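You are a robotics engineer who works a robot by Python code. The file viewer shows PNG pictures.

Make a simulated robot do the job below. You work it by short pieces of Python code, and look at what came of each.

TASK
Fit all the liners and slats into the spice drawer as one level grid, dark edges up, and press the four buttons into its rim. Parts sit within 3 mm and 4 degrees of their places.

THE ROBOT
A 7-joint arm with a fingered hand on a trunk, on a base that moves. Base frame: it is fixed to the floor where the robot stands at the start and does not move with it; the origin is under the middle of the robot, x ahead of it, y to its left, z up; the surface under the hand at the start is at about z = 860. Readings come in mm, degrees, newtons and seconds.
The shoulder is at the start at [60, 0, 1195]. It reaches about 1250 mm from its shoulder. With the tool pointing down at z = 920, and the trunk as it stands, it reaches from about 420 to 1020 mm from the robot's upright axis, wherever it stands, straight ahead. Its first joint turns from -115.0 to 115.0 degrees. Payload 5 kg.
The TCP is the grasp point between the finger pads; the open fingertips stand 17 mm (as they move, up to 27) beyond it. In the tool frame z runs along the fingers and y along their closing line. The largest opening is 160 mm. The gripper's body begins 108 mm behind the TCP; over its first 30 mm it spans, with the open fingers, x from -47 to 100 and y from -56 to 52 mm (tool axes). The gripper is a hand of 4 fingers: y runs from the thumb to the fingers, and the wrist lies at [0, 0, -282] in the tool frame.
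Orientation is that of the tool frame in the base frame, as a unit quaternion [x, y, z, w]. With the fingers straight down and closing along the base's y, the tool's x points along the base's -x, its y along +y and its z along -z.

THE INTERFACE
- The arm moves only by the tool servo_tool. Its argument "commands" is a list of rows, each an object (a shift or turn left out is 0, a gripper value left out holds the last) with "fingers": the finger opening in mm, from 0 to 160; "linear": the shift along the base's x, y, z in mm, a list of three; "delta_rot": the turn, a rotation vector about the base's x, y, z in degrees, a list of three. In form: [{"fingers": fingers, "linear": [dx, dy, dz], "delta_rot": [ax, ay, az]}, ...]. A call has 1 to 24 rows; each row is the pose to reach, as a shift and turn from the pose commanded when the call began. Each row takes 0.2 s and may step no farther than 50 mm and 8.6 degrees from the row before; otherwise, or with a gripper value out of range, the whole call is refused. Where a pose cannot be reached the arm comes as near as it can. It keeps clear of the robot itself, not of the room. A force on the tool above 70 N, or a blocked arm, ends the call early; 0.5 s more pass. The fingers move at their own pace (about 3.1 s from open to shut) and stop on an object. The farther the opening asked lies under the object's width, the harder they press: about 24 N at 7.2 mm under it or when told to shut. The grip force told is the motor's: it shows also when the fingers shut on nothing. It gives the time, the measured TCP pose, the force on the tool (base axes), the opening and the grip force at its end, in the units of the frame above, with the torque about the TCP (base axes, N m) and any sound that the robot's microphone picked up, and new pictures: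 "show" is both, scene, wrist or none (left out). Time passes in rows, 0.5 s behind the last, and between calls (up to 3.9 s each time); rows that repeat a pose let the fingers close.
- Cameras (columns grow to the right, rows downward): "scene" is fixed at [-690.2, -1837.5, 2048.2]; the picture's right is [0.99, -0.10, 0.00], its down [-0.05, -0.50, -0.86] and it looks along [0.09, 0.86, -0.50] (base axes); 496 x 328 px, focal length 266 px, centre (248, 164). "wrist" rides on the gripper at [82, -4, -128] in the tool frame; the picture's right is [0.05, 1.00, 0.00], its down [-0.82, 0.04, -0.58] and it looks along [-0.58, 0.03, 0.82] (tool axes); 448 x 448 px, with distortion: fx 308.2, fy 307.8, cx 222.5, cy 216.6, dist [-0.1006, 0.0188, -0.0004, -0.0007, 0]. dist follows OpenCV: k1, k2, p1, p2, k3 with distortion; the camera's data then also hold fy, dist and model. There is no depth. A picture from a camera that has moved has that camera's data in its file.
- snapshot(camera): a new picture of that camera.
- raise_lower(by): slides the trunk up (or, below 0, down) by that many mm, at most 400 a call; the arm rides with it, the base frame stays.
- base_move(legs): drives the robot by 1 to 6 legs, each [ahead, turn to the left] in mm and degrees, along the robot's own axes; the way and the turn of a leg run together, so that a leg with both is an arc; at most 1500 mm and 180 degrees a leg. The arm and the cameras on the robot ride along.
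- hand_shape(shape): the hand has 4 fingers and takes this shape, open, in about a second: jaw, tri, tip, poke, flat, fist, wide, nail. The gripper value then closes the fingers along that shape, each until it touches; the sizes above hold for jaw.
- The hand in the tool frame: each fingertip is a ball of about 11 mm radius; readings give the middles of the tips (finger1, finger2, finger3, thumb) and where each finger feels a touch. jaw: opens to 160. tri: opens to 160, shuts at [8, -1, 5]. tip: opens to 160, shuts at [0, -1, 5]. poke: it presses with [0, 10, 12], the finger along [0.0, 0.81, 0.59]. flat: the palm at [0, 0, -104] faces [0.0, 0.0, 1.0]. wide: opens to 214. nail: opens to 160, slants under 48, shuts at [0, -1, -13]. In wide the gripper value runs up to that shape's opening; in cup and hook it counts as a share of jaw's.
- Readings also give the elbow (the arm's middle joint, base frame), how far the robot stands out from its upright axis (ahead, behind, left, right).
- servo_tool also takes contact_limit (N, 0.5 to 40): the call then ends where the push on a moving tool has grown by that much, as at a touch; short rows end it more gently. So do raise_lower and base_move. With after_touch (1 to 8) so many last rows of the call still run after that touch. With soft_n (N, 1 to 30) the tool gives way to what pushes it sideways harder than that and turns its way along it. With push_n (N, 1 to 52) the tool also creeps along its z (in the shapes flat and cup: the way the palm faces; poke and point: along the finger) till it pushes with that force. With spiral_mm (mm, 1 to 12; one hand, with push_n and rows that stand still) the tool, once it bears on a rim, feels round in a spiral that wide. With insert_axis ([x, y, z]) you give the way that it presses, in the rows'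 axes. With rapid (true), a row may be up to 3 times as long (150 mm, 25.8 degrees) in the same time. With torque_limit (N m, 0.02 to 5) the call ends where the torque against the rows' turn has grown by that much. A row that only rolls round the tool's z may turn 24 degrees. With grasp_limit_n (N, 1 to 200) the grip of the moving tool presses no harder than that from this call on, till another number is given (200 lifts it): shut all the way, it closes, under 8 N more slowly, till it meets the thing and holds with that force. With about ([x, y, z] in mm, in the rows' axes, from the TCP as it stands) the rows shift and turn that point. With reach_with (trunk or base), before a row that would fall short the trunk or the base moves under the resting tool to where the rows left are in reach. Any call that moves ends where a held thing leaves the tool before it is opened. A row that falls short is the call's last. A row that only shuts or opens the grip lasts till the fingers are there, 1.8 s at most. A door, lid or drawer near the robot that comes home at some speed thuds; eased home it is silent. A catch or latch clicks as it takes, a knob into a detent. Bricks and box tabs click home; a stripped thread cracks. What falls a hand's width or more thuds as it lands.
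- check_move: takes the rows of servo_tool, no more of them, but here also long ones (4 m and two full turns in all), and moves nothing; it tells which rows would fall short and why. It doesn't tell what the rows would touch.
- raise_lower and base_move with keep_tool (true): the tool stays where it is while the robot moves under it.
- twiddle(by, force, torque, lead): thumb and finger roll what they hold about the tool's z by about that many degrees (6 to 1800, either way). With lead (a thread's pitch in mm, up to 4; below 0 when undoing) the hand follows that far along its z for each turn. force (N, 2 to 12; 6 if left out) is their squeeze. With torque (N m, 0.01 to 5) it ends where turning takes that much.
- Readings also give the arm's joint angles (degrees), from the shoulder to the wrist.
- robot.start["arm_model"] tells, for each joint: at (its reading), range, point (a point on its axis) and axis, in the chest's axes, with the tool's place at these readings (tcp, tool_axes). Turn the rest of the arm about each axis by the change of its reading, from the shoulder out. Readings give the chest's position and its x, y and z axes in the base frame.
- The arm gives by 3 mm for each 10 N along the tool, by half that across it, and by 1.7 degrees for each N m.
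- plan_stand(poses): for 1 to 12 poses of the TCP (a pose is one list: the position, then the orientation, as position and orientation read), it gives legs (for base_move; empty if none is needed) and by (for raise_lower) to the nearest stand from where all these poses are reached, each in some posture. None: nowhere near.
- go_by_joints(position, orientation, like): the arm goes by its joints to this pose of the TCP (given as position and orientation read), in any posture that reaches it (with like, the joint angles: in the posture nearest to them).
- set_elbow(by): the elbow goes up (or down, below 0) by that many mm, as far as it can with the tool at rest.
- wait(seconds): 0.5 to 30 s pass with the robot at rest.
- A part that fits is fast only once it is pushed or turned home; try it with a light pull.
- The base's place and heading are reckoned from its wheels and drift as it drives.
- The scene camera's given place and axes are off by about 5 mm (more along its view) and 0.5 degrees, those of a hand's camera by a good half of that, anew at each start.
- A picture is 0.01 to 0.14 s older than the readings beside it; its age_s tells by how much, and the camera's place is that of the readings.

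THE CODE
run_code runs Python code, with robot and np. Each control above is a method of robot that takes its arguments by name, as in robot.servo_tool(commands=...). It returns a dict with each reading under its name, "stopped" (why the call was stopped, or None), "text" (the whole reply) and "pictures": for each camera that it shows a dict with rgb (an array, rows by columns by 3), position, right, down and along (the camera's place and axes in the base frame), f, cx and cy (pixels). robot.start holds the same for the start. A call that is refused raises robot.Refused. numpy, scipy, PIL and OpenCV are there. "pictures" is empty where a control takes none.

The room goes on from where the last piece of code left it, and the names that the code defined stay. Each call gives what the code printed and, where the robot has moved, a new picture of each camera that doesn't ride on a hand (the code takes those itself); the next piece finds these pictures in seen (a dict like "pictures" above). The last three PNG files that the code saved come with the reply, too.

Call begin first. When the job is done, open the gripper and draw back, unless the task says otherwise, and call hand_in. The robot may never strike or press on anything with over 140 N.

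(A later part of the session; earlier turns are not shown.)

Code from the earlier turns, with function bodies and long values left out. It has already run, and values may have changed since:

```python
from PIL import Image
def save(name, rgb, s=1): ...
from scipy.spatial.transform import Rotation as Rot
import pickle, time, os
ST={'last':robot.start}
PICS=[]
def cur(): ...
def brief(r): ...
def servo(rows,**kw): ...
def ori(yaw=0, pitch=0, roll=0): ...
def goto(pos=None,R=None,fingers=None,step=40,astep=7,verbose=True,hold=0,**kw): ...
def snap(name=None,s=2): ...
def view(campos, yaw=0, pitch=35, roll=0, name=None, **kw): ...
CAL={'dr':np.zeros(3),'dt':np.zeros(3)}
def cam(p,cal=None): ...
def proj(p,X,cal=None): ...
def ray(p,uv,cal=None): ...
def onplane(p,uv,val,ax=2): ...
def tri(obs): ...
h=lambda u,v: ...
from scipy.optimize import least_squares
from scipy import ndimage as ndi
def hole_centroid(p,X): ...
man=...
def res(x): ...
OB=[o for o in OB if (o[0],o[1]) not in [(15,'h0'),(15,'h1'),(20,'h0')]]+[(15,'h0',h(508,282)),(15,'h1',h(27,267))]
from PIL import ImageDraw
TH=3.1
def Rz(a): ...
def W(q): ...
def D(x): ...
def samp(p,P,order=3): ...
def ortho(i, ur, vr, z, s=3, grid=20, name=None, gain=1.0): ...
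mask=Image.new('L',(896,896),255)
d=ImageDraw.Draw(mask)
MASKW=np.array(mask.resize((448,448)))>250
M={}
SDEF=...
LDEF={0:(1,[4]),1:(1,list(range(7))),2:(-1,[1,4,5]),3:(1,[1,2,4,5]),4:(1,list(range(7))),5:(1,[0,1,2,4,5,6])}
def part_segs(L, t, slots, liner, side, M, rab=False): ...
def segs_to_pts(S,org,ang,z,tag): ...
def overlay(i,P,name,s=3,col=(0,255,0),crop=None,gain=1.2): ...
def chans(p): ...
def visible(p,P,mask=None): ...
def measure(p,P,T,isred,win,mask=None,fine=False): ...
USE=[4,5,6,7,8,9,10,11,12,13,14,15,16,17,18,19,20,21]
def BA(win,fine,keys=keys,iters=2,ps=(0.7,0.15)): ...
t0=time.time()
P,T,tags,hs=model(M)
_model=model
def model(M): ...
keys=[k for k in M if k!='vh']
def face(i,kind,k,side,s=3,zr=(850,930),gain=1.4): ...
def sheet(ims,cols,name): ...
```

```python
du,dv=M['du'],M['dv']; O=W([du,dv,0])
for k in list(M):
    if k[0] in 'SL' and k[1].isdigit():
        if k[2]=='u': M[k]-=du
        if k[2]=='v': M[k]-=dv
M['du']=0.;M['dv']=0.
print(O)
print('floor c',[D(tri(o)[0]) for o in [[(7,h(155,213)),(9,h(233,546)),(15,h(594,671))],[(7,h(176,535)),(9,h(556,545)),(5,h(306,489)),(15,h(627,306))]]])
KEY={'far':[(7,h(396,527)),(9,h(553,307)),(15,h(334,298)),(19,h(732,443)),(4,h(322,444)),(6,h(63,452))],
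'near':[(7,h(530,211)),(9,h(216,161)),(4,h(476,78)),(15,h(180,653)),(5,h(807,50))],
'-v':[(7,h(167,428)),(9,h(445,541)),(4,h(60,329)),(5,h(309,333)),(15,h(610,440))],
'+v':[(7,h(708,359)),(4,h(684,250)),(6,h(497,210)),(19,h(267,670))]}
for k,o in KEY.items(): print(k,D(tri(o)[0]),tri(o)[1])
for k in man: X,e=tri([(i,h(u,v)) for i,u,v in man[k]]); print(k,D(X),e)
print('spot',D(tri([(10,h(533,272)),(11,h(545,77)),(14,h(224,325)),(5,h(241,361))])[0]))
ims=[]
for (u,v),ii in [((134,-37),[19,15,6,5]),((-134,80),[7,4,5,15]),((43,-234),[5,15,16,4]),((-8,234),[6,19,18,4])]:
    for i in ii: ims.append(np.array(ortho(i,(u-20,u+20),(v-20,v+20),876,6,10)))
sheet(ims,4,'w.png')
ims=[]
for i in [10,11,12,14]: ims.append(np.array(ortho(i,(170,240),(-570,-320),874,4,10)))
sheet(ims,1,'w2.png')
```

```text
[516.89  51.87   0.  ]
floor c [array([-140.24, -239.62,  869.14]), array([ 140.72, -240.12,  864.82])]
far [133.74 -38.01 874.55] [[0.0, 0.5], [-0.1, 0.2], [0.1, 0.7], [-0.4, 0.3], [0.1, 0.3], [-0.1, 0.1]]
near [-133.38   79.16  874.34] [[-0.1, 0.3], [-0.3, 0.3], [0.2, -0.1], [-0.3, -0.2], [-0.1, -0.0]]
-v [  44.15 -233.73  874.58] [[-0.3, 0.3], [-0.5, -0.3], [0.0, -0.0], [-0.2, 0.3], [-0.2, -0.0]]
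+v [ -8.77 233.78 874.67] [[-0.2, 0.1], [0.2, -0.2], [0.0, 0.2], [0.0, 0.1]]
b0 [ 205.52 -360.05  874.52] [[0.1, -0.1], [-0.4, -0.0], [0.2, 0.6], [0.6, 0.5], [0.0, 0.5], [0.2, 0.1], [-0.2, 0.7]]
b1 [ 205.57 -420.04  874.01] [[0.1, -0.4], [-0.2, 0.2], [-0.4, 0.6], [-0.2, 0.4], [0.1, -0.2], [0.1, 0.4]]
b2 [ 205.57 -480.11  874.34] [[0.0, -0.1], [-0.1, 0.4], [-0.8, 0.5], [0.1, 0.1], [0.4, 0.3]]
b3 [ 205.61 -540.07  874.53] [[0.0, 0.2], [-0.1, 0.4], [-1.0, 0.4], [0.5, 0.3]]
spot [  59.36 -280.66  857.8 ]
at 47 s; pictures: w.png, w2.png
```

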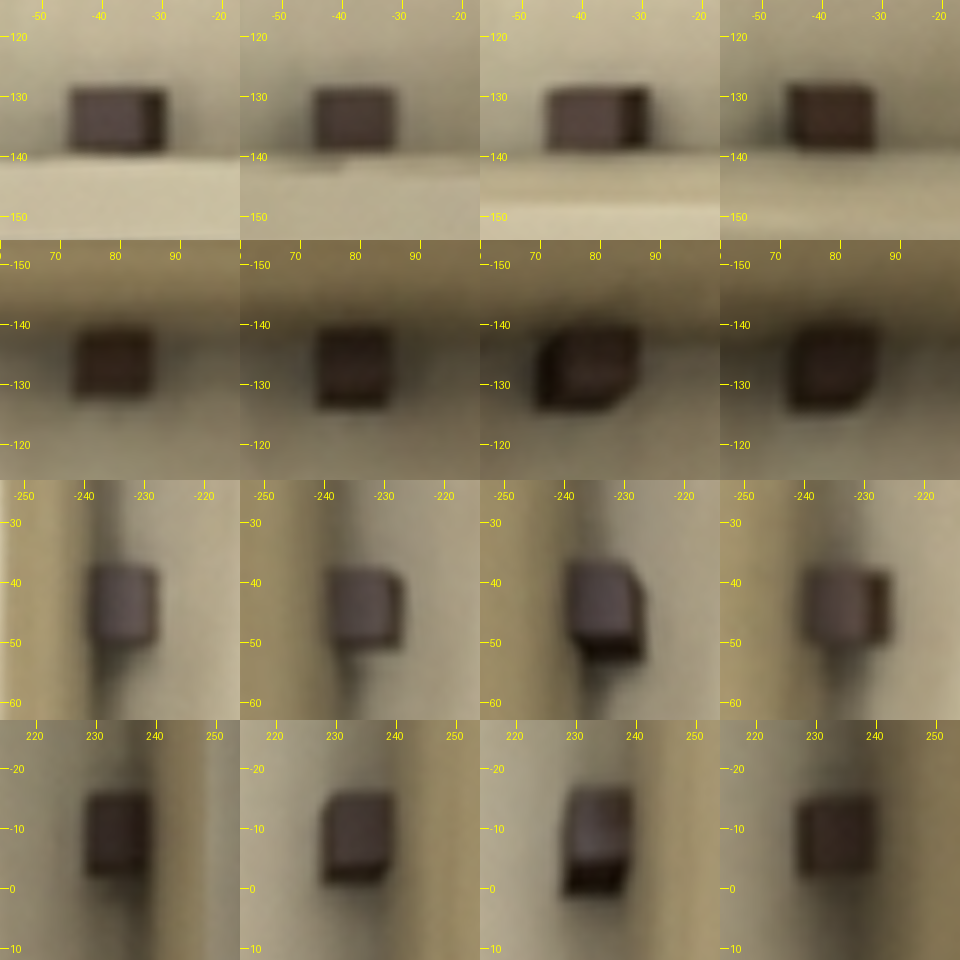

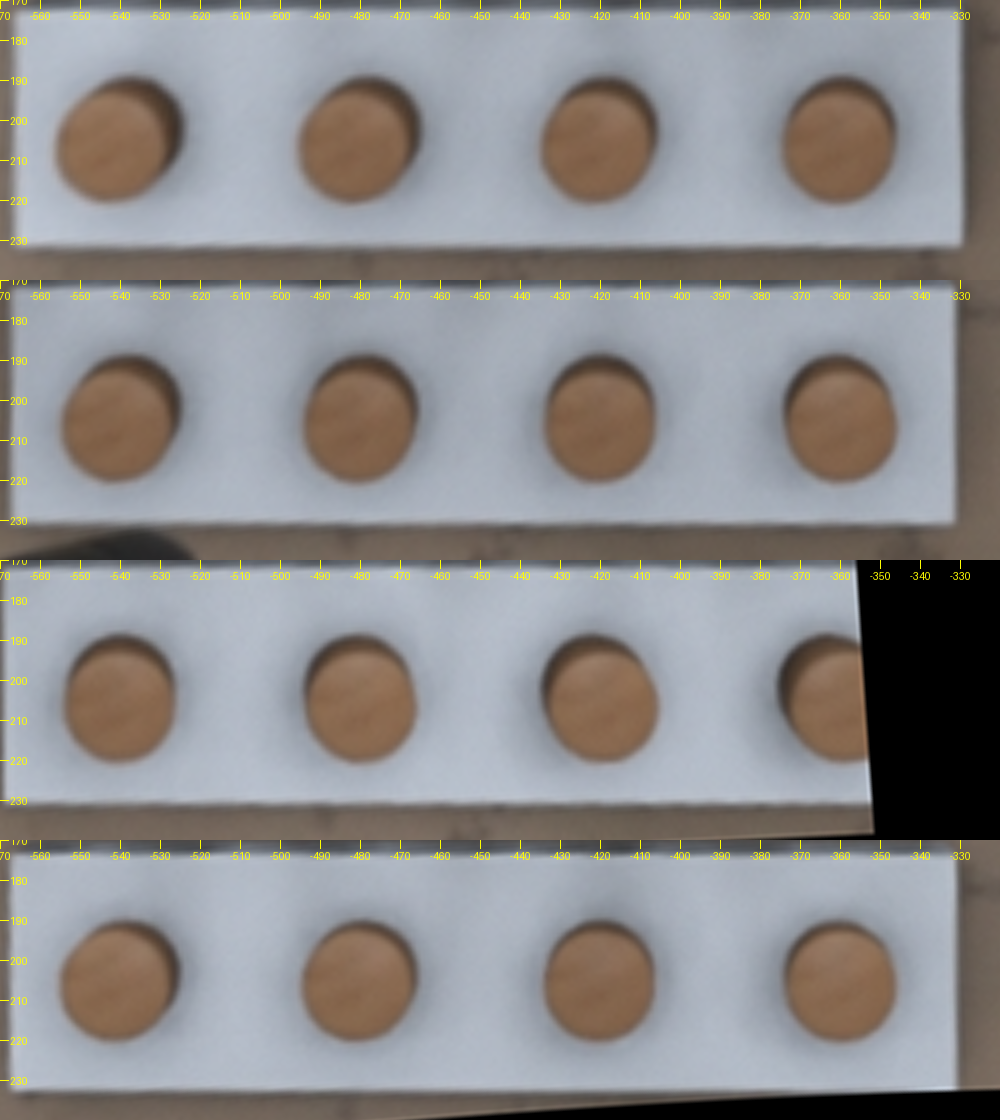

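```python
def RD(yaw=0,pitch=0,roll=0): return ori(TH+yaw,pitch,roll)
ST['cmd']=cur()
def resync(): ST['cmd']=cur()
def rows_to(way,fingers=None,step=40,astep=7):
    # way: list of (pos,R) absolute; returns list of absolute poses
    p,R=ST['cmd']; out=[]
    for tp,tR in way:
        d=tp-p; rv=(tR*R.inv()).as_rotvec(degrees=True)
        n=int(max(1,np.ceil(np.linalg.norm(d)/step-1e-6),np.ceil(np.linalg.norm(rv)/astep-1e-6)))
        out+=[(p+d*i/n,Rot.from_rotvec(rv*i/n,degrees=True)*R) for i in range(1,n+1)]
        p,R=tp,tR
    return out
def mkrows(ps,fingers=None):
    p,R=ST['cmd']; rows=[]
    for q,Q in ps:
        row={'linear':(q-p).tolist(),'delta_rot':(Q*R.inv()).as_rotvec(degrees=True).tolist()}
        if fingers is not None: row['fingers']=float(fingers)
        rows.append(row)
    return rows
def info(r=None):
    r=r or ST['last']; p,R=cur(); c,Rc=ST['cmd']
    Rt=Rz(TH)
    F=np.array(r.get('mean force',r['contact_force']))@Rt; T=np.array(r['ft_torque'])@Rt
    print('t%.0f'%r['t'],'D',D(p),'err',(p-c)@Rt,(R*Rc.inv()).as_rotvec(degrees=True)@Rt,'F',F,'T',T,'w',r['grip_width'],'g',r['grasp_force'],('STOP '+str(r['stopped'])) if r['stopped'] else '', *[('%s: %s'%(k,r[k])) for k in r if 'sound' in k or 'heard' in k])
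def run(ps,fingers=None,verbose=True,**kw):
    while ps:
        part,ps=ps[:24],ps[24:]
        r=servo(mkrows(part,fingers),**kw)
        if r['stopped']:
            resync(); break
        ST['cmd']=part[-1]
    if verbose: info(r)
    return r
def mv(q=None,R=None,fingers=None,step=40,astep=7,hold=2,verbose=True,**kw):
    p0,R0_=ST['cmd']
    tp=p0 if q is None else W(q); tR=R0_ if R is None else R
    ps=rows_to([(tp,tR)],step=step,astep=astep); ps+=[ps[-1]]*hold
    return run(ps,fingers,verbose,**kw)
def cq(): return D(ST['cmd'][0])
def rel(d,**kw): return mv(cq()+np.array(d,float),**kw)
def locate(i,P,T,isred,mask=None,hs=None,wins=((2.5,False),(2,False),(1.25,True),(1.25,True)),ps=(1.5,0.2)):
    p=PICS[i]; p['fix']=np.zeros(6)
    for win,fine in wins:
        idx,uv,n,w=measure(p,P,T,isred,win,mask,fine)
        def rs(x):
            p['fix']=x
            return np.concatenate([((proj(p,P[idx])-uv)*n).sum(1)*w/0.4,x/np.array([ps[0]]*3+[ps[1]]*3)])
        s=least_squares(rs,p['fix'].copy(),loss='cauchy',f_scale=2); p['fix']=s.x
    return len(idx),np.median(np.abs(s.fun))*0.4
def vistool(i):
    p=PICS[i]; f=p['fix']; tp,tR=p['tcp']; C0=cam({k:v for k,v in p.items() if k!='fix'})[0]; dR=Rot.from_rotvec(f[3:],degrees=True)
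    return C0+f[:3]+dR.apply(tp-C0), dR*tR
mv([50,0,1150],RD(-135,10)); print(ST['last']['joint angles'])
P,T,tags,hs=model(M)
for q in [[50,0,1100],[100,0,1100],[50,0,1100],[50,-100,1100],[50,0,1100],[50,0,1100.2],[50,0,1050],[50,0,1100]]:
    mv(q,RD(-90),hold=3); i=snap(); a=locate(i,P,T,tags!='D'); vp,vR=vistool(i)
    print('   vis-cmd',(vp-ST['cmd'][0])@Rz(TH),(vR*ST['cmd'][1].inv()).as_rotvec(degrees=True)@Rz(TH),a,ST['last']['joint angles'])
r=robot.hand_shape(shape='jaw'); ST['last']=r
mv(fingers=20,hold=14); print(ST['last']['text']); snap('w.png')
save('s.png',robot.snapshot(camera='scene')['pictures']['scene']['rgb'][60:200,330:450],7)
```

```text
t49 D [  49.41    0.66 1149.1 ] err [-0.59  0.66 -0.9 ] [0.34 0.19 0.17] F [0.08 0.06 0.13] T [ 0.    0.05 -0.01] w 213.5 g 0.0 
[68.6, 44.1, 96.1, 124.1, -47.3, 59.8, 92.1]
t51 D [  47.78    0.05 1099.8 ] err [-2.22  0.05 -0.2 ] [0.18 0.48 0.22] F [-0.03  0.18 -0.35] T [ 0.03  0.01 -0.03] w 213.5 g 0.0 
   vis-cmd [-2.78  2.21 -0.51] [-0.03  0.46  0.29] (426, np.float64(0.20239450431081096)) [57.7, 53.6, 92.0, 122.0, -56.7, 73.2, 56.5]
t52 D [  98.     -0.87 1099.6 ] err [-2.   -0.87 -0.4 ] [0.26 0.56 0.22] F [ 0.64 -0.03 -0.12] T [ 0.05  0.03 -0.01] w 213.5 g 0.0 
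   vis-cmd [-1.38  0.3  -2.37] [0.03 0.5  0.28] (444, np.float64(0.1667803461963795)) [53.2, 55.1, 88.6, 114.9, -57.6, 75.1, 53.7]
t53 D [  46.99   -1.51 1100.4 ] err [-3.01 -1.51  0.4 ] [ 0.18  0.48 -0.02] F [-0.8   0.56  0.  ] T [0.   0.   0.02] w 213.5 g 0.2 
   vis-cmd [-2.51 -0.5   0.13] [-0.09  0.45 -0.04] (430, np.float64(0.19545036297720397)) [57.8, 53.5, 92.0, 121.9, -56.7, 73.2, 56.5]
t55 D [  47.48 -101.59 1100.9 ] err [-2.52 -1.59  0.9 ] [0.34 0.48 0.14] F [-0.18 -0.33  0.34] T [-0.02 -0.01  0.01] w 213.5 g 0.0 
   vis-cmd [-3.08 -0.43  0.71] [0.05 0.47 0.29] (360, np.float64(0.18685111330539395)) [68.5, 56.0, 93.4, 121.2, -58.2, 75.8, 46.4]
t56 D [  48.13   -2.68 1100.  ] err [-1.87 -2.68  0.  ] [ 0.18  0.48 -0.02] F [-0.39  0.24 -0.11] T [0.03 0.01 0.03] w 213.5 g 0.0 
   vis-cmd [-2.42  0.5  -0.63] [-0.1   0.59 -0.02] (433, np.float64(0.20418415854337071)) [57.8, 53.6, 92.0, 121.8, -56.6, 73.3, 56.4]
t57 D [  48.15   -2.38 1099.9 ] err [-1.85 -2.38 -0.3 ] [0.25 0.4  0.14] F [ 0.45 -0.05  0.07] T [ 0.04 -0.01  0.  ] w 213.5 g 0.1 
   vis-cmd [-2.27  0.6  -1.03] [0.02 0.5  0.15] (435, np.float64(0.20231413566457737)) [57.8, 53.6, 92.0, 121.8, -56.6, 73.3, 56.4]
t58 D [  45.86   -2.05 1047.7 ] err [-4.14 -2.05 -2.3 ] [0.25 0.4  0.14] F [ 0.01 -0.06 -0.84] T [-0.01  0.04 -0.01] w 213.5 g 0.1 
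   vis-cmd [-3.92 -1.25 -2.79] [0.01 0.34 0.23] (342, np.float64(0.21199769549154535)) [55.8, 55.7, 86.9, 124.3, -61.4, 69.3, 59.0]
t59 D [  47.95   -0.46 1098.6 ] err [-2.05 -0.46 -1.4 ] [0.25 0.4  0.14] F [-0.35  0.21  0.52] T [ 0.01 -0.02  0.02] w 213.5 g 0.0 
   vis-cmd [-1.03  0.94 -0.67] [-0.02  0.36  0.17] (431, np.float64(0.2021426087491477)) [57.7, 53.5, 91.8, 122.0, -56.7, 73.0, 56.5]
t66 D [  48.15   -0.58 1098.4 ] err [-1.85 -0.58 -1.6 ] [0.25 0.4  0.14] F [-0.11  0.05 -0.05] T [-0.01  0.01 -0.04] w 19.8 g 0.0 
t: 66.1
position: [565.0, 53.9, 1098.4]
orientation: [0.687, 0.727, -0.001, -0.004]
contact_force: [-0.4, 0.2, 0.7]
mean force: [-0.11, 0.04, -0.05]
ft_torque: [-0.01, 0.01, -0.04]
grip_width: 19.8
grasp_force: 0.0
shape: jaw
fingertips: [[29.6, 20.2, 5.8], [-0.1, 19.4, 6.2], [-29.9, 20.9, 5.8], [0.4, -23.3, 3.8]]
joint angles: [57.7, 53.5, 91.8, 122.0, -56.8, 73.0, 56.5]
elbow: [312.1, -316.8, 1495.7]
joints allow a turn about the tool's z of: [160.0, -240.0]
trunk travel left (down, up): [-550.0, 440.0]
robot x, y, heading: [1.1, 0.4, 0.1]
stands out: [638.0, 310.0, 350.0, 409.0]
chest position: [0.6, 0.3, 1194.6]
chest axes: [[1.0, 0.0, -0.0001], [0.0, 1.0, 0.0], [0.0001, 0.0, 1.0]]
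at 66 s; pictures: scene, w.png, s.png
```

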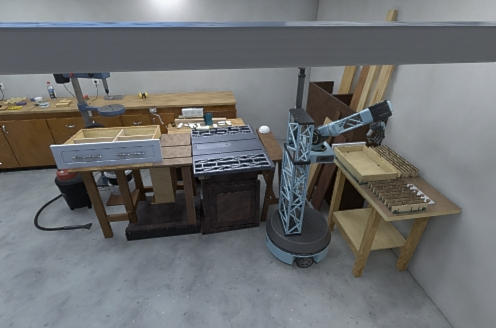

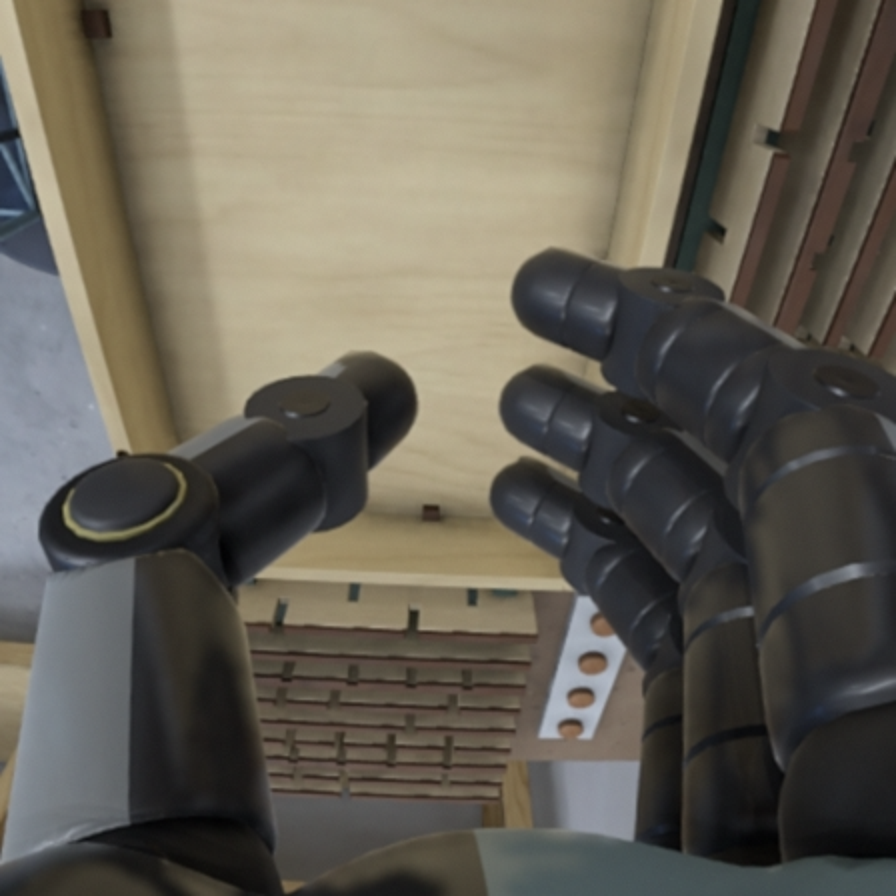

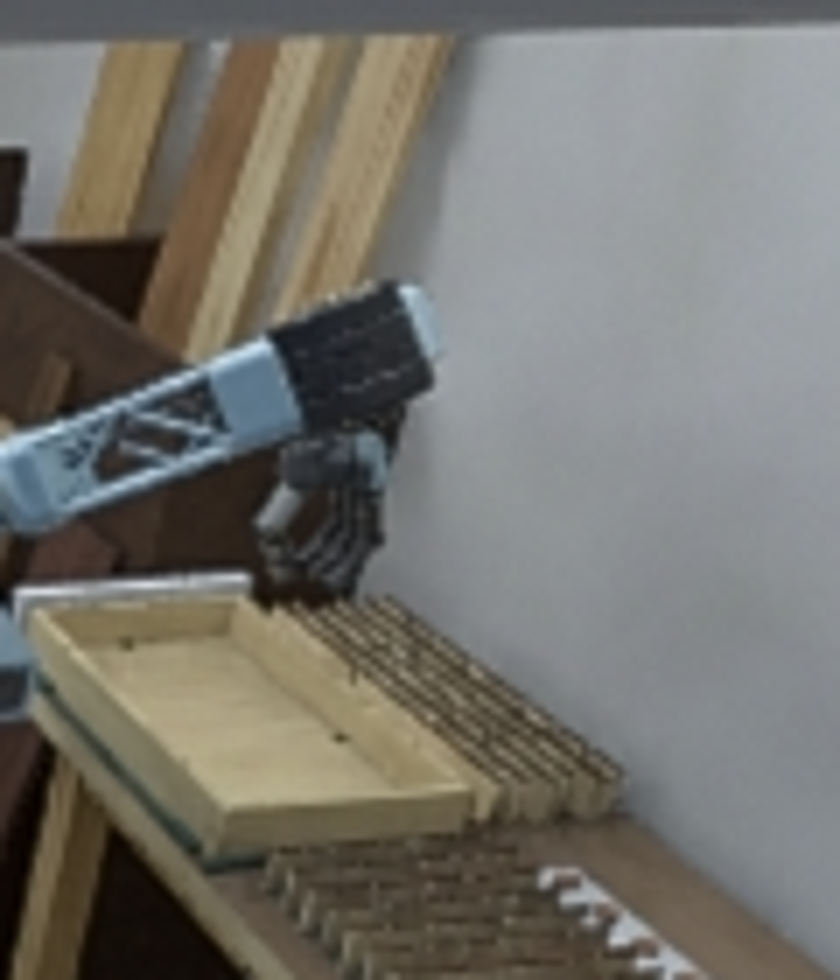

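```python
def Tf(i,X):
    tp,tR=PICS[i]['tcp']; return tR.inv().apply(X-tp)
def toolplane(i,uv,x):
    p={k:v for k,v in PICS[i].items() if k!='fix'}; C,d=ray(p,uv); tp,tR=p['tcp']; C=tR.inv().apply(C-tp); d=tR.inv().apply(d); return C+d*(x-C[0])/d[0]
i=len(PICS)-1
for n,uv,x in [('f1 tip',(560,295),30),('f1 dip',(673,286),41),('f1 pip',(847,381),42),('f2 tip',(537,403),0),('f2 dip',(630,411),11),('th tip',(372,397),0),('th j',(301,405),12),('th j2',(124,496),14)]:
    print(n,toolplane(i,h(*uv),x))
ims=[]
for sh,w in [('jaw',8),('tip',8),('nail',8),('tri',8)]:
    r=robot.hand_shape(shape=sh); ST['last']=r
    mv(fingers=w,hold=16,verbose=False); print(sh,ST['last']['fingertips'],ST['last']['grip_width']); j=snap(); ims.append(np.array(Image.fromarray(PICS[j]['rgb']).resize((672,672),Image.BICUBIC)))
sheet(ims,2,'w.png'); print(j)
```

```text
f1 tip [30.   21.51  9.19]
f1 dip [ 41.    39.22 -10.35]
f1 pip [ 42.    54.38 -47.33]
f2 tip [ 0.   20.21 10.33]
f2 dip [11.   37.34 -9.11]
th tip [  0.   -21.97  10.01]
th j [ 12.   -34.43 -13.59]
th j2 [ 14.   -57.96 -46.9 ]
jaw [[30.2, 14.0, 6.1], [0.1, 14.8, 6.1], [-29.2, 14.1, 5.8], [-0.2, -17.1, 3.9]] 8.4
tip [[30.3, 125.6, -15.1], [0.0, 14.9, 5.7], [-29.3, 119.6, -10.9], [-0.1, -16.7, 3.8]] 8.3
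nail [[30.3, 125.6, -15.1], [-0.5, 13.7, -11.9], [-30.4, 121.8, -11.0], [0.2, -16.5, -14.4]] 7.7
tri [[29.9, 14.1, 6.0], [-0.3, 15.0, 5.4], [-30.1, 124.2, -14.8], [-0.1, -16.4, 4.3]] 8.2
34
at 94 s; pictures: scene, w.png
```

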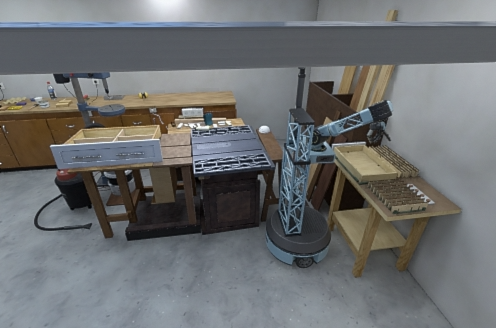

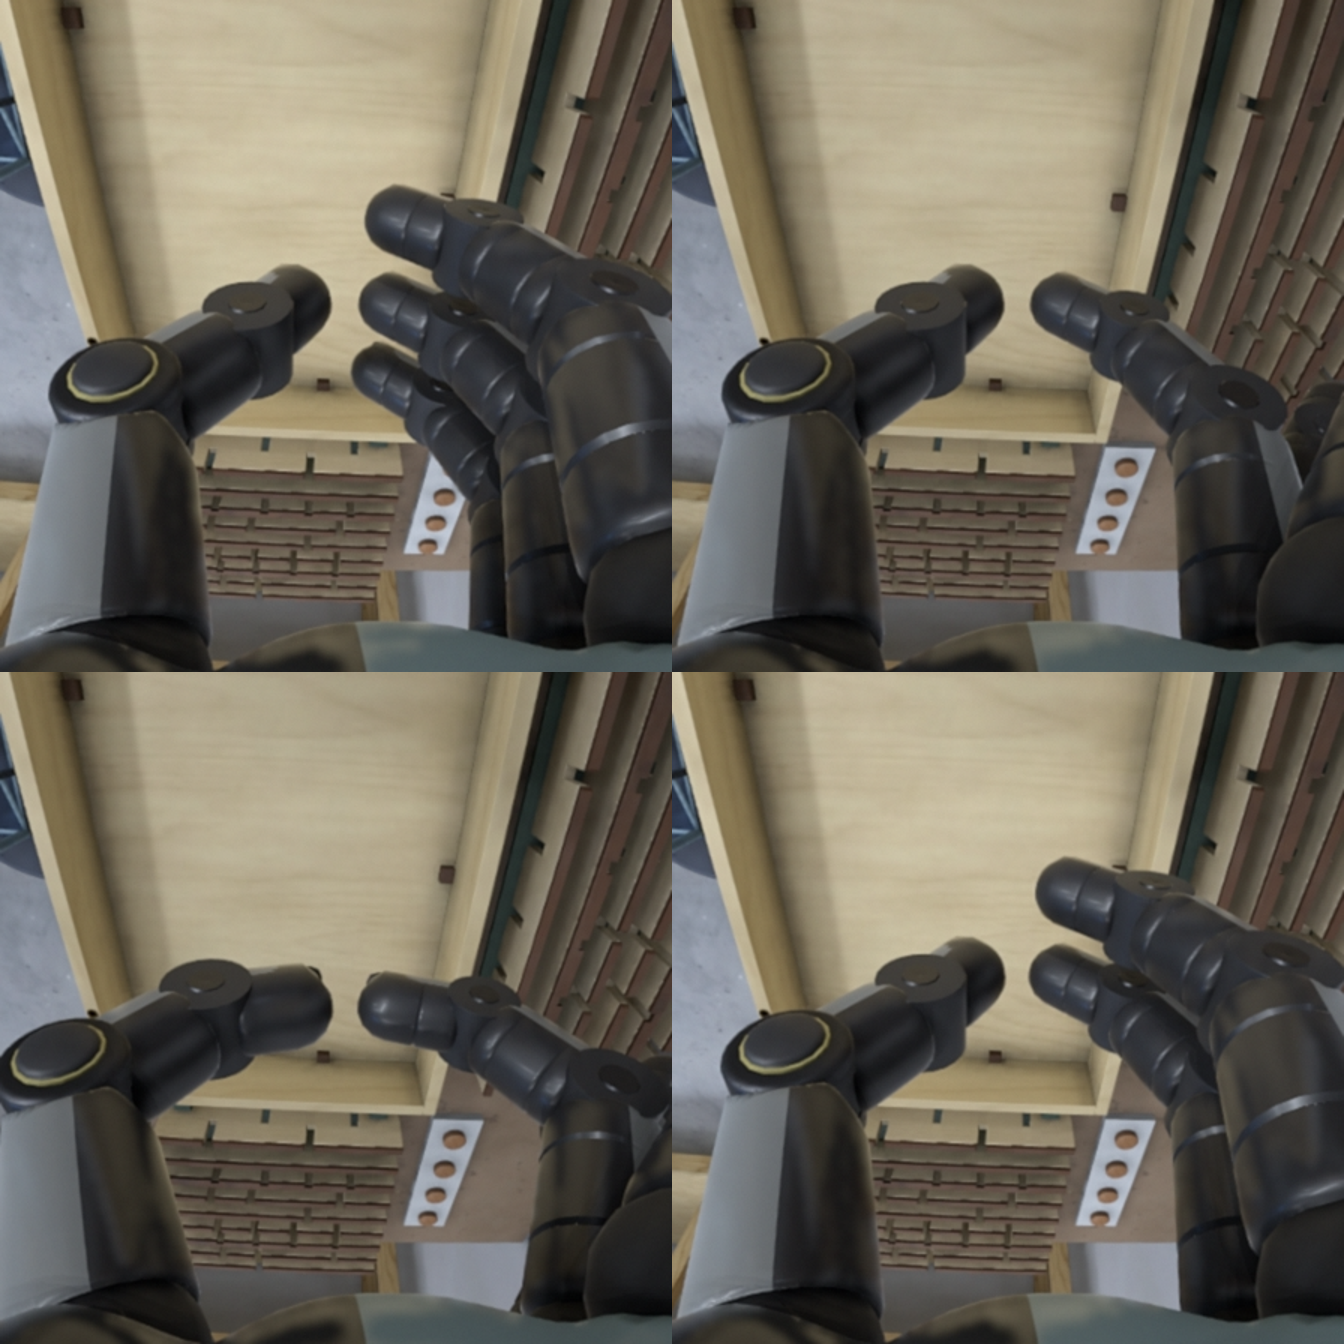

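```python
def toolcam(i):
    p={k:v for k,v in PICS[i].items() if k!='fix'}; C,Rm=cam(p); tp,tR=p['tcp']; return tR.inv().apply(C-tp), tR.inv().as_matrix()@Rm
tc=[toolcam(i) for i in range(4,len(PICS))]
CT=np.mean([t[0] for t in tc],0); RT=Rot.from_matrix(np.array([t[1] for t in tc])).mean().as_matrix()
print(CT,np.std([t[0] for t in tc],0)); print(RT)
K=dict(f=308.2,fy=307.8,cx=222.5,cy=216.6,dist=PICS[4]['dist'])
Z0={'dr':np.zeros(3),'dt':np.zeros(3)}
TC=dict(K,position=CT,right=RT[:,0],down=RT[:,1],along=RT[:,2])
def ptool(X): return proj(TC,X,Z0)
def outline(c,r,n=48):
    d=np.array(c)-CT; L=np.linalg.norm(d); d=d/L; a=np.cross(d,[0,1,0]); a/=np.linalg.norm(a); b=np.cross(d,a)
    t=np.linspace(0,2*np.pi,n,endpoint=False); rr=r*np.sqrt(1-(r/L)**2)
    return np.array(c)-d*r*r/L+rr*(np.cos(t)[:,None]*a+np.sin(t)[:,None]*b)
def drawtool(i,Xs,name,crop=(130,100,330,300),s=6,gain=1.5):
    im=Image.fromarray(np.clip(PICS[i]['rgb']*gain,0,255).astype(np.uint8)).resize((448*s,448*s),Image.BICUBIC); d=ImageDraw.Draw(im)
    for u,v in (ptool(Xs)+.5)*s-.5: d.ellipse([u-1.5,v-1.5,u+1.5,v+1.5],fill=(0,255,0))
    im.crop([c*s for c in crop]).save(name)
Xs=np.concatenate([outline([x,20.5,6],10.5) for x in(30,0,-30)]+[outline([0,-23,4],13)])
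drawtool(30,Xs,'w.png')
Xs=np.concatenate([outline([0,14,-12],10.5),outline([0,-16.7,-14.4],13)])
drawtool(33,Xs,'w2.png',crop=(130,150,330,280))
```

```text
[  82.78   -6.61 -124.78] [0.89 0.65 1.03]
[[ 0.05 -0.82 -0.57]
 [ 1.    0.04  0.03]
 [ 0.   -0.57  0.82]]
at 94 s; pictures: w.png, w2.png
```

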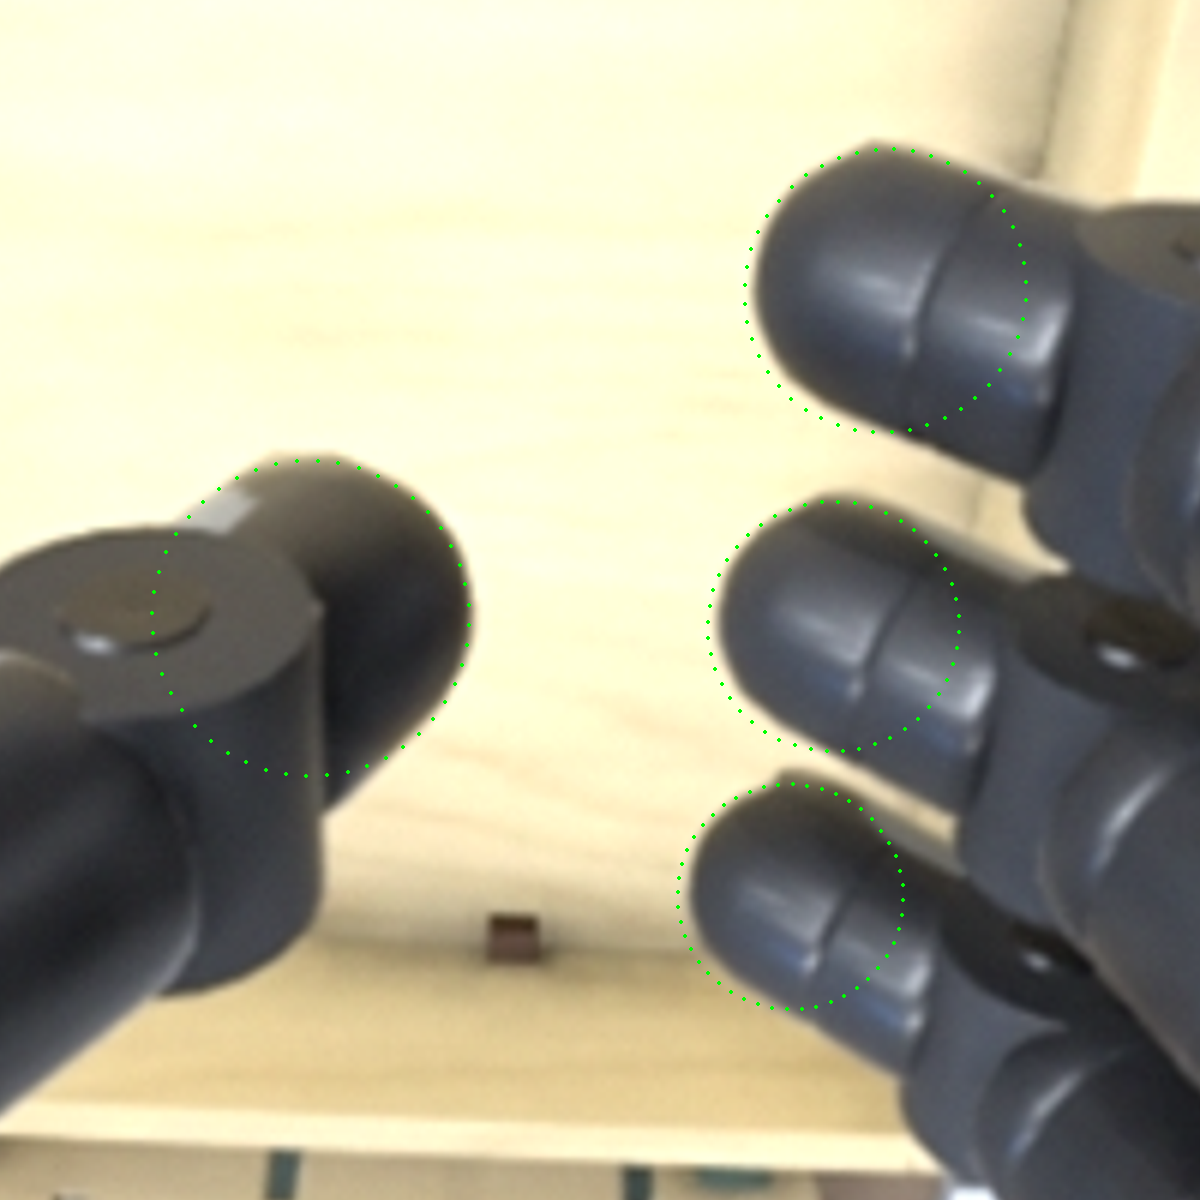

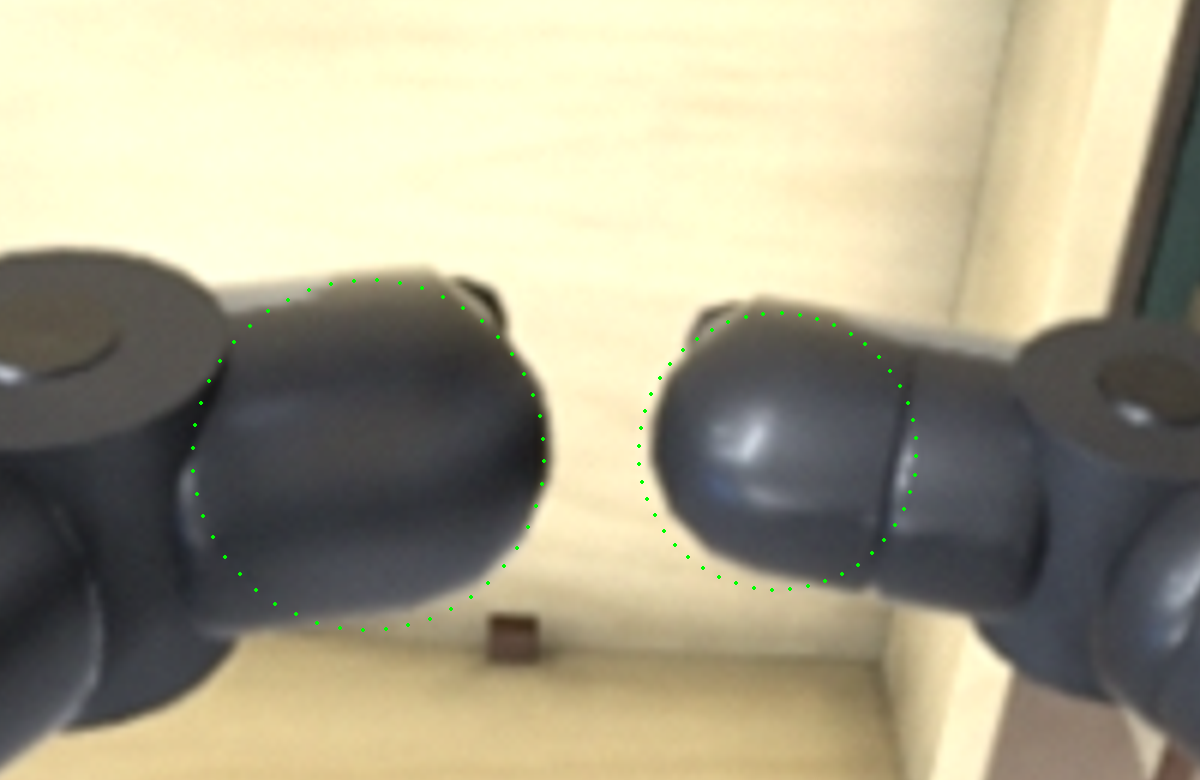

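```python
def vistool(i):
    C,Rm=cam(PICS[i]); R=Rot.from_matrix(Rm@RT.T); return C-R.apply(CT),R
for i,q in zip(range(22,30),[[50,0,1100],[100,0,1100],[50,0,1100],[50,-100,1100],[50,0,1100],[50,0,1100.2],[50,0,1050],[50,0,1100]]):
    vp,vR=vistool(i); print(D(vp)-q,(vR*RD(-90).inv()).as_rotvec(degrees=True)@Rz(TH),'read',D(PICS[i]['tcp'][0])-q, 'fix',PICS[i]['fix'])
for i in range(30,35):
    p={k:v for k,v in PICS[i].items() if k!='fix'}; C,Rm=cam(p); R=Rot.from_matrix(Rm@RT.T); print(D(C-R.apply(CT))-[50,0,1100],D(PICS[i]['tcp'][0])-[50,0,1100])
print(np.array([t[0] for t in tc]))
```

```text
[-2.07  1.03 -0.7 ] [-0.02  0.45  0.21] read [-2.22  0.05 -0.2 ] fix [-0.83  2.58 -0.61 -0.21 -0.03  0.07]
[-2.25  0.65 -0.44] [-0.05  0.44  0.15] read [-2.   -0.87 -0.4 ] fix [ 0.3   1.69 -2.31 -0.23 -0.08  0.06]
[-1.55  0.4  -0.11] [-0.04  0.32  0.11] read [-3.01 -1.51  0.4 ] fix [ 0.37  1.63 -0.66 -0.27 -0.04 -0.01]
[-2.02  1.05  1.43] [0.04 0.41 0.16] read [-2.52 -1.59  0.9 ] fix [-0.89  1.71 -0.6  -0.28 -0.02  0.15]
[-1.28  0.02  0.07] [-0.07  0.42  0.1 ] read [-1.87 -2.68  0.  ] fix [-0.51  3.76 -1.01 -0.28  0.1  -0.  ]
[-1.1   0.13 -0.34] [-0.03  0.41  0.13] read [-1.85 -2.38 -0.3 ] fix [-0.38  3.47 -1.06 -0.24  0.09  0.01]
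[-3.4   0.04 -1.98] [-0.06  0.41  0.14] read [-4.14 -2.05 -2.3 ] fix [-0.09  1.33 -0.86 -0.24 -0.07  0.09]
[-1.6   0.97 -2.16] [-0.01  0.42  0.12] read [-2.05 -0.46 -1.4 ] fix [ 0.79  2.04  0.33 -0.27 -0.05  0.03]
[-2.45 -0.47 -3.08] [-1.85 -0.58 -1.6 ]
[-2.45 -0.47 -3.08] [-1.85 -0.58 -1.6 ]
[-2.45 -0.46 -3.08] [-1.85 -0.58 -1.6 ]
[-2.45 -0.47 -3.08] [-1.85 -0.58 -1.6 ]
[-2.45 -0.47 -3.08] [-1.85 -0.58 -1.6 ]
[[  83.06   -6.75 -124.28]
 [  82.02   -6.   -125.73]
 [  80.63   -5.82 -125.74]
 [  81.91   -7.18 -126.45]
 [  82.98   -5.93 -125.14]
 [  83.34   -6.67 -126.64]
 [  82.56   -6.99 -125.82]
 [  81.79   -5.84 -125.63]
 [  82.97   -6.13 -123.42]
 [  83.36   -7.29 -124.96]
 [  83.05   -6.57 -125.37]
 [  83.     -7.8  -124.9 ]
 [  83.97   -6.03 -123.63]
 [  82.26   -8.04 -124.66]
 [  84.71   -6.93 -124.27]
 [  82.9    -6.7  -124.07]
 [  80.99   -7.04 -124.74]
 [  81.79   -6.89 -125.26]
 [  81.56   -5.82 -124.62]
 [  83.34   -7.43 -126.57]
 [  83.54   -6.16 -124.61]
 [  84.3    -5.5  -125.48]
 [  82.24   -6.03 -125.51]
 [  82.42   -5.62 -125.4 ]
 [  84.24   -5.82 -125.5 ]
 [  82.8    -6.99 -123.3 ]
 [  82.9    -6.99 -123.3 ]
 [  82.9    -6.99 -123.3 ]
 [  82.9    -6.99 -123.3 ]
 [  82.9    -6.99 -123.3 ]
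 [  82.9    -6.99 -123.3 ]]
at 94 s; pictures: none, as the robot has not moved
```

```python
G=dict(ts=8.,tl=12.,Ls=264.6,Ll=464.6,Lq=479.6,sw=9.4,gw=9.4,gd=4.5,hb=1.5,zt=922.,zr=930.3,ao=152.,bo=252.,tw=12.)
for j in range(4): G['A%d'%j]=M['A%d'%j]
for j in range(7): G['V%d'%j]=M['V%d'%j]
G.update(du=0.,dv=0.,dyaw=0.,vh0=-148.,vh1=140.)
# parts in their final orientation; side = groove side in local b (b = +v for ang 0, -u for ang 90)
PART={}
for k,(f,sl) in SDEF.items():
    ln=k in(2,6); n='S%d'%k
    PART[n]=dict(kind='S',liner=ln,tops=sl,side=(f if ln else 0),ang0=0 if f>0 else 180,where='rack')
for k,(f,sl) in LDEF.items():
    ln=k in(1,4); n='L%d'%k
    PART[n]=dict(kind='L',liner=ln,tops=sl,side=({1:-1,4:1}[k] if ln else 0),ang0=90 if f>0 else 270,where='rack')
for n in PART: G[n+'u']=M[n+'u']; G[n+'v']=M[n+'v']; G[n+'y']=0.
def dims(n,G=G):
    P_=PART[n]; L=G['Ls'] if P_['kind']=='S' else (G['Lq'] if P_['liner'] else G['Ll'])
    return L,(G['tl'] if P_['liner'] else G['ts']),[G[('A%d' if P_['kind']=='S' else 'V%d')%j] for j in P_['tops']]
def local_edges(n,G=G,dens=12.):
    L,t,slots=dims(n,G); P_=PART[n]; liner=P_['liner']; side=P_['side']; rab=liner and P_['kind']=='L'
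    Ln,tn,sn=dims(n,G0)
    w=(G['gw'] if liner else G['sw'])/2; S=[]
    cuts=[-L/2]+[x for s in sorted(slots) for x in (s-w,s+w)]+[L/2]
    cn=[-Ln/2]+[x for s in sorted(sn) for x in (s-4.7,s+4.7)]+[Ln/2]
    for sg in(-1,1):
        if liner and sg!=side: S.append(((-L/2+3,sg*t/2),(L/2-3,sg*t/2),int(Ln/dens),(0,sg))); continue
        for j in range(0,len(cuts),2):
            a,b=cuts[j]+2,cuts[j+1]-2
            if rab and j==0: a+=12
            if rab and j==len(cuts)-2: b-=12
            S.append(((a,sg*t/2),(b,sg*t/2),max(2,int((cn[j+1]-cn[j])/dens)),(0,sg)))
    for sg in(-1,1):
        S.append(((sg*L/2,-side*4),(sg*L/2,-side*0),2,(sg,0)) if rab else ((sg*L/2,-2.5),(sg*L/2,2.5),3,(sg,0)))
    for j,x in enumerate(cuts[1:-1]):
        nn=(1,0) if j%2==0 else (-1,0)
        S.append(((x,-2.5),(x,2.5),3,nn) if not liner else ((x,side*(t/2-3)),(x,side*(t/2-1)),2,nn))
    return seg2(S)
def seg2(S):
    P=[];T=[];N=[]
    for p0,p1,n,nn in S:
        p0=np.array(p0+(0,),float);p1=np.array(p1+(0,),float); f=(np.arange(n)+.5)/n
        P.append(p0+f[:,None]*(p1-p0)); T.append(np.tile((p1-p0)/np.linalg.norm(p1-p0),(n,1))); N.append(np.tile(nn+(0,),(n,1)))
    return np.concatenate(P),np.concatenate(T),np.concatenate(N).astype(float)
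G0=dict(G)
def part_pose(n,G=G):
    P_=PART[n]
    if P_['where']=='rack': return np.array([G[n+'u'],G[n+'v'],G['zt']]),Rz(P_['ang0']+G[n+'y'])
    return P_['pose']
def scene(G=G,skip=(),dens=12.):
    Ps=[];Ts=[];Ns=[];tg=[]
    for n in PART:
        if n in skip or PART[n]['where']=='hand': continue
        P,T,N=local_edges(n,G,dens); o,Rm=part_pose(n,G)
        Ps.append(P@Rm.T+o);Ts.append(T@Rm.T);Ns.append(N@Rm.T);tg+=[n]*len(P)
    a,b,t=G['ao'],G['bo'],G['tw']; S=[]
    for sg in(-1,1):
        S+=[((sg*a,-b+8),(sg*a,b-12),40,(0,0)),((sg*(a-t),-b+20),(sg*(a-t),b-20),40,(0,0)),((-a+20,sg*(b-t)),(a-20,sg*(b-t)),24,(0,0))]
    S+=[((-a+8,-b),(a-8,-b),24,(0,0))]
    P,T,N=seg2(S); Rm=Rz(G['dyaw']); o=np.array([G['du'],G['dv'],G['zr']])
    Ps.append(P@Rm.T+o);Ts.append(T@Rm.T);Ns.append(N);tg+=['D']*len(P)
    hs=np.array([[a-t/2,G['vh0'],0],[a-t/2,G['vh1'],0],[-a+t/2,G['vh0'],0],[-a+t/2,G['vh1'],0]])@Rm.T+o
    Rt=Rz(TH).T
    return W(np.concatenate(Ps)),np.concatenate(Ts)@Rt,np.concatenate(Ns)@Rt,np.array(tg),W(hs)
def band(p,P,N,hb):
    C=cam(p)[0]; fac=((C-P)*N).sum(1)>0; Q=P.copy(); Q[fac,2]-=hb; return Q
def BA2(win,keys,USE,iters=2,ps=(0.7,0.1)):
    P,T,N,tags,hs=scene(); isred=tags!='D'
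    obs={i:measure(PICS[i],band(PICS[i],P,N,G['hb']),T,isred,win,fine=True) for i in USE}
    hob={i:[(int(k[1]),uv) for ii,k,uv in OB if ii==i and k[0]=='h'] for i in USE}
    nk=len(keys); nx=nk+6+6*len(USE)
    def rs(i,P,hs,hb):
        idx,uv,n,w=obs[i]
        r=((proj(PICS[i],band(PICS[i],P[idx],N[idx],hb))-uv)*n).sum(1)*w/0.4
        return np.concatenate([r]+[(proj(PICS[i],hs[k])-u)/0.25 for k,u in hob[i]])
    for it in range(iters):
        P,T,N,tags,hs=scene(); dP=[]
        for k in keys:
            G2=dict(G); G2[k]+=0.01; a=scene(G2); dP.append((a[0],a[4],G2['hb']))
        A=np.zeros((nx,nx)); b=np.zeros(nx); allr=[]
        for j,i in enumerate(USE):
            r=rs(i,P,hs,G['hb']); J=np.zeros((len(r),nx)); allr.append(r)
            for c in range(nk): J[:,c]=(rs(i,*dP[c])-r)/0.01
            for c in range(6):
                v=CAL['dr'] if c<3 else CAL['dt']; v[c%3]+=0.01; J[:,nk+c]=(rs(i,P,hs,G['hb'])-r)/0.01; v[c%3]-=0.01
                v=PICS[i]['fix']; v[c]+=0.01; J[:,nk+6+6*j+c]=(rs(i,P,hs,G['hb'])-r)/0.01; v[c]-=0.01
            w=1/(1+(r/1.5)**2); A+=J.T@(J*w[:,None]); b-=J.T@(r*w)
        x=np.concatenate([np.zeros(nk),CAL['dr'],CAL['dt']]+[PICS[i]['fix'] for i in USE])
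        sg=np.concatenate([np.full(nk,10.),[.3]*3,[3]*3]+[[ps[0]]*3+[ps[1]]*3]*len(USE))
        A+=np.diag(1/sg**2); b-=x/sg**2; dx=np.linalg.solve(A,b)
        for c,k in enumerate(keys): G[k]+=dx[c]
        CAL['dr']=CAL['dr']+dx[nk:nk+3]; CAL['dt']=CAL['dt']+dx[nk+3:nk+6]
        for j,i in enumerate(USE): PICS[i]['fix']=PICS[i]['fix']+dx[nk+6+6*j:nk+12+6*j]
    allr=np.concatenate(allr); print('win',win,'n',len(allr),'med',np.median(np.abs(allr))*0.4)
keys=[k for k in G if k!='gd']
for win in (1.5,1.25,1.25): BA2(win,keys,USE)
print({k:round(float(v),2) for k,v in G.items()}); print(CAL)
tc=[toolcam(i) for i in range(4,31)]
CT=np.mean([t[0] for t in tc],0); RT=Rot.from_matrix(np.array([t[1] for t in tc])).mean().as_matrix(); print(CT)
TC=dict(K,position=CT,right=RT[:,0],down=RT[:,1],along=RT[:,2])
```

```text
win 1.5 n 9022 med 0.13279846061563153
win 1.25 n 8962 med 0.12573246207751293
win 1.25 n 8953 med 0.1252886807238353
{'ts': 7.68, 'tl': 11.95, 'Ls': 264.03, 'Ll': 463.92, 'Lq': 478.98, 'sw': 9.55, 'gw': 9.03, 'gd': 4.5, 'hb': 3.63, 'zt': 923.81, 'zr': 930.37, 'ao': 152.17, 'bo': 252.21, 'tw': 12.17, 'A0': -81.8, 'A1': -33.86, 'A2': 16.21, 'A3': 71.96, 'V0': -175.94, 'V1': -119.84, 'V2': -67.95, 'V3': -8.03, 'V4': 46.01, 'V5': 111.98, 'V6': 167.94, 'du': -0.13, 'dv': -0.05, 'dyaw': -0.01, 'vh0': -148.05, 'vh1': 140.12, 'S0u': 0.06, 'S0v': -320.18, 'S0y': -0.05, 'S1u': -0.13, 'S1v': -356.31, 'S1y': -0.04, 'S2u': -0.13, 'S2v': -392.2, 'S2y': -0.1, 'S3u': -0.06, 'S3v': -428.13, 'S3y': -0.07, 'S4u': 0.12, 'S4v': -464.17, 'S4y': -0.05, 'S5u': -0.05, 'S5v': -500.15, 'S5y': -0.04, 'S6u': -0.13, 'S6v': -536.11, 'S6y': -0.05, 'S7u': -0.14, 'S7v': -572.13, 'S7y': -0.04, 'S8u': -0.13, 'S8v': -608.19, 'S8y': -0.04, 'L0u': 200.04, 'L0v': -0.19, 'L0y': -0.01, 'L1u': 231.05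, 'L1v': -0.1, 'L1y': 0.0, 'L2u': 262.26, 'L2v': -14.51, 'L2y': 0.0, 'L3u': 292.55, 'L3v': 2.47, 'L3y': 0.0, 'L4u': 323.61, 'L4v': -12.58, 'L4y': 0.02, 'L5u': 355.27, 'L5v': -0.01, 'L5y': 0.02}
{'dr': array([ 0.22, -0.11,  0.18]), 'dt': array([-3.23, -2.17,  1.11])}
[  82.89   -6.73 -125.25]
at 94 s; pictures: none, as the robot has not moved
```

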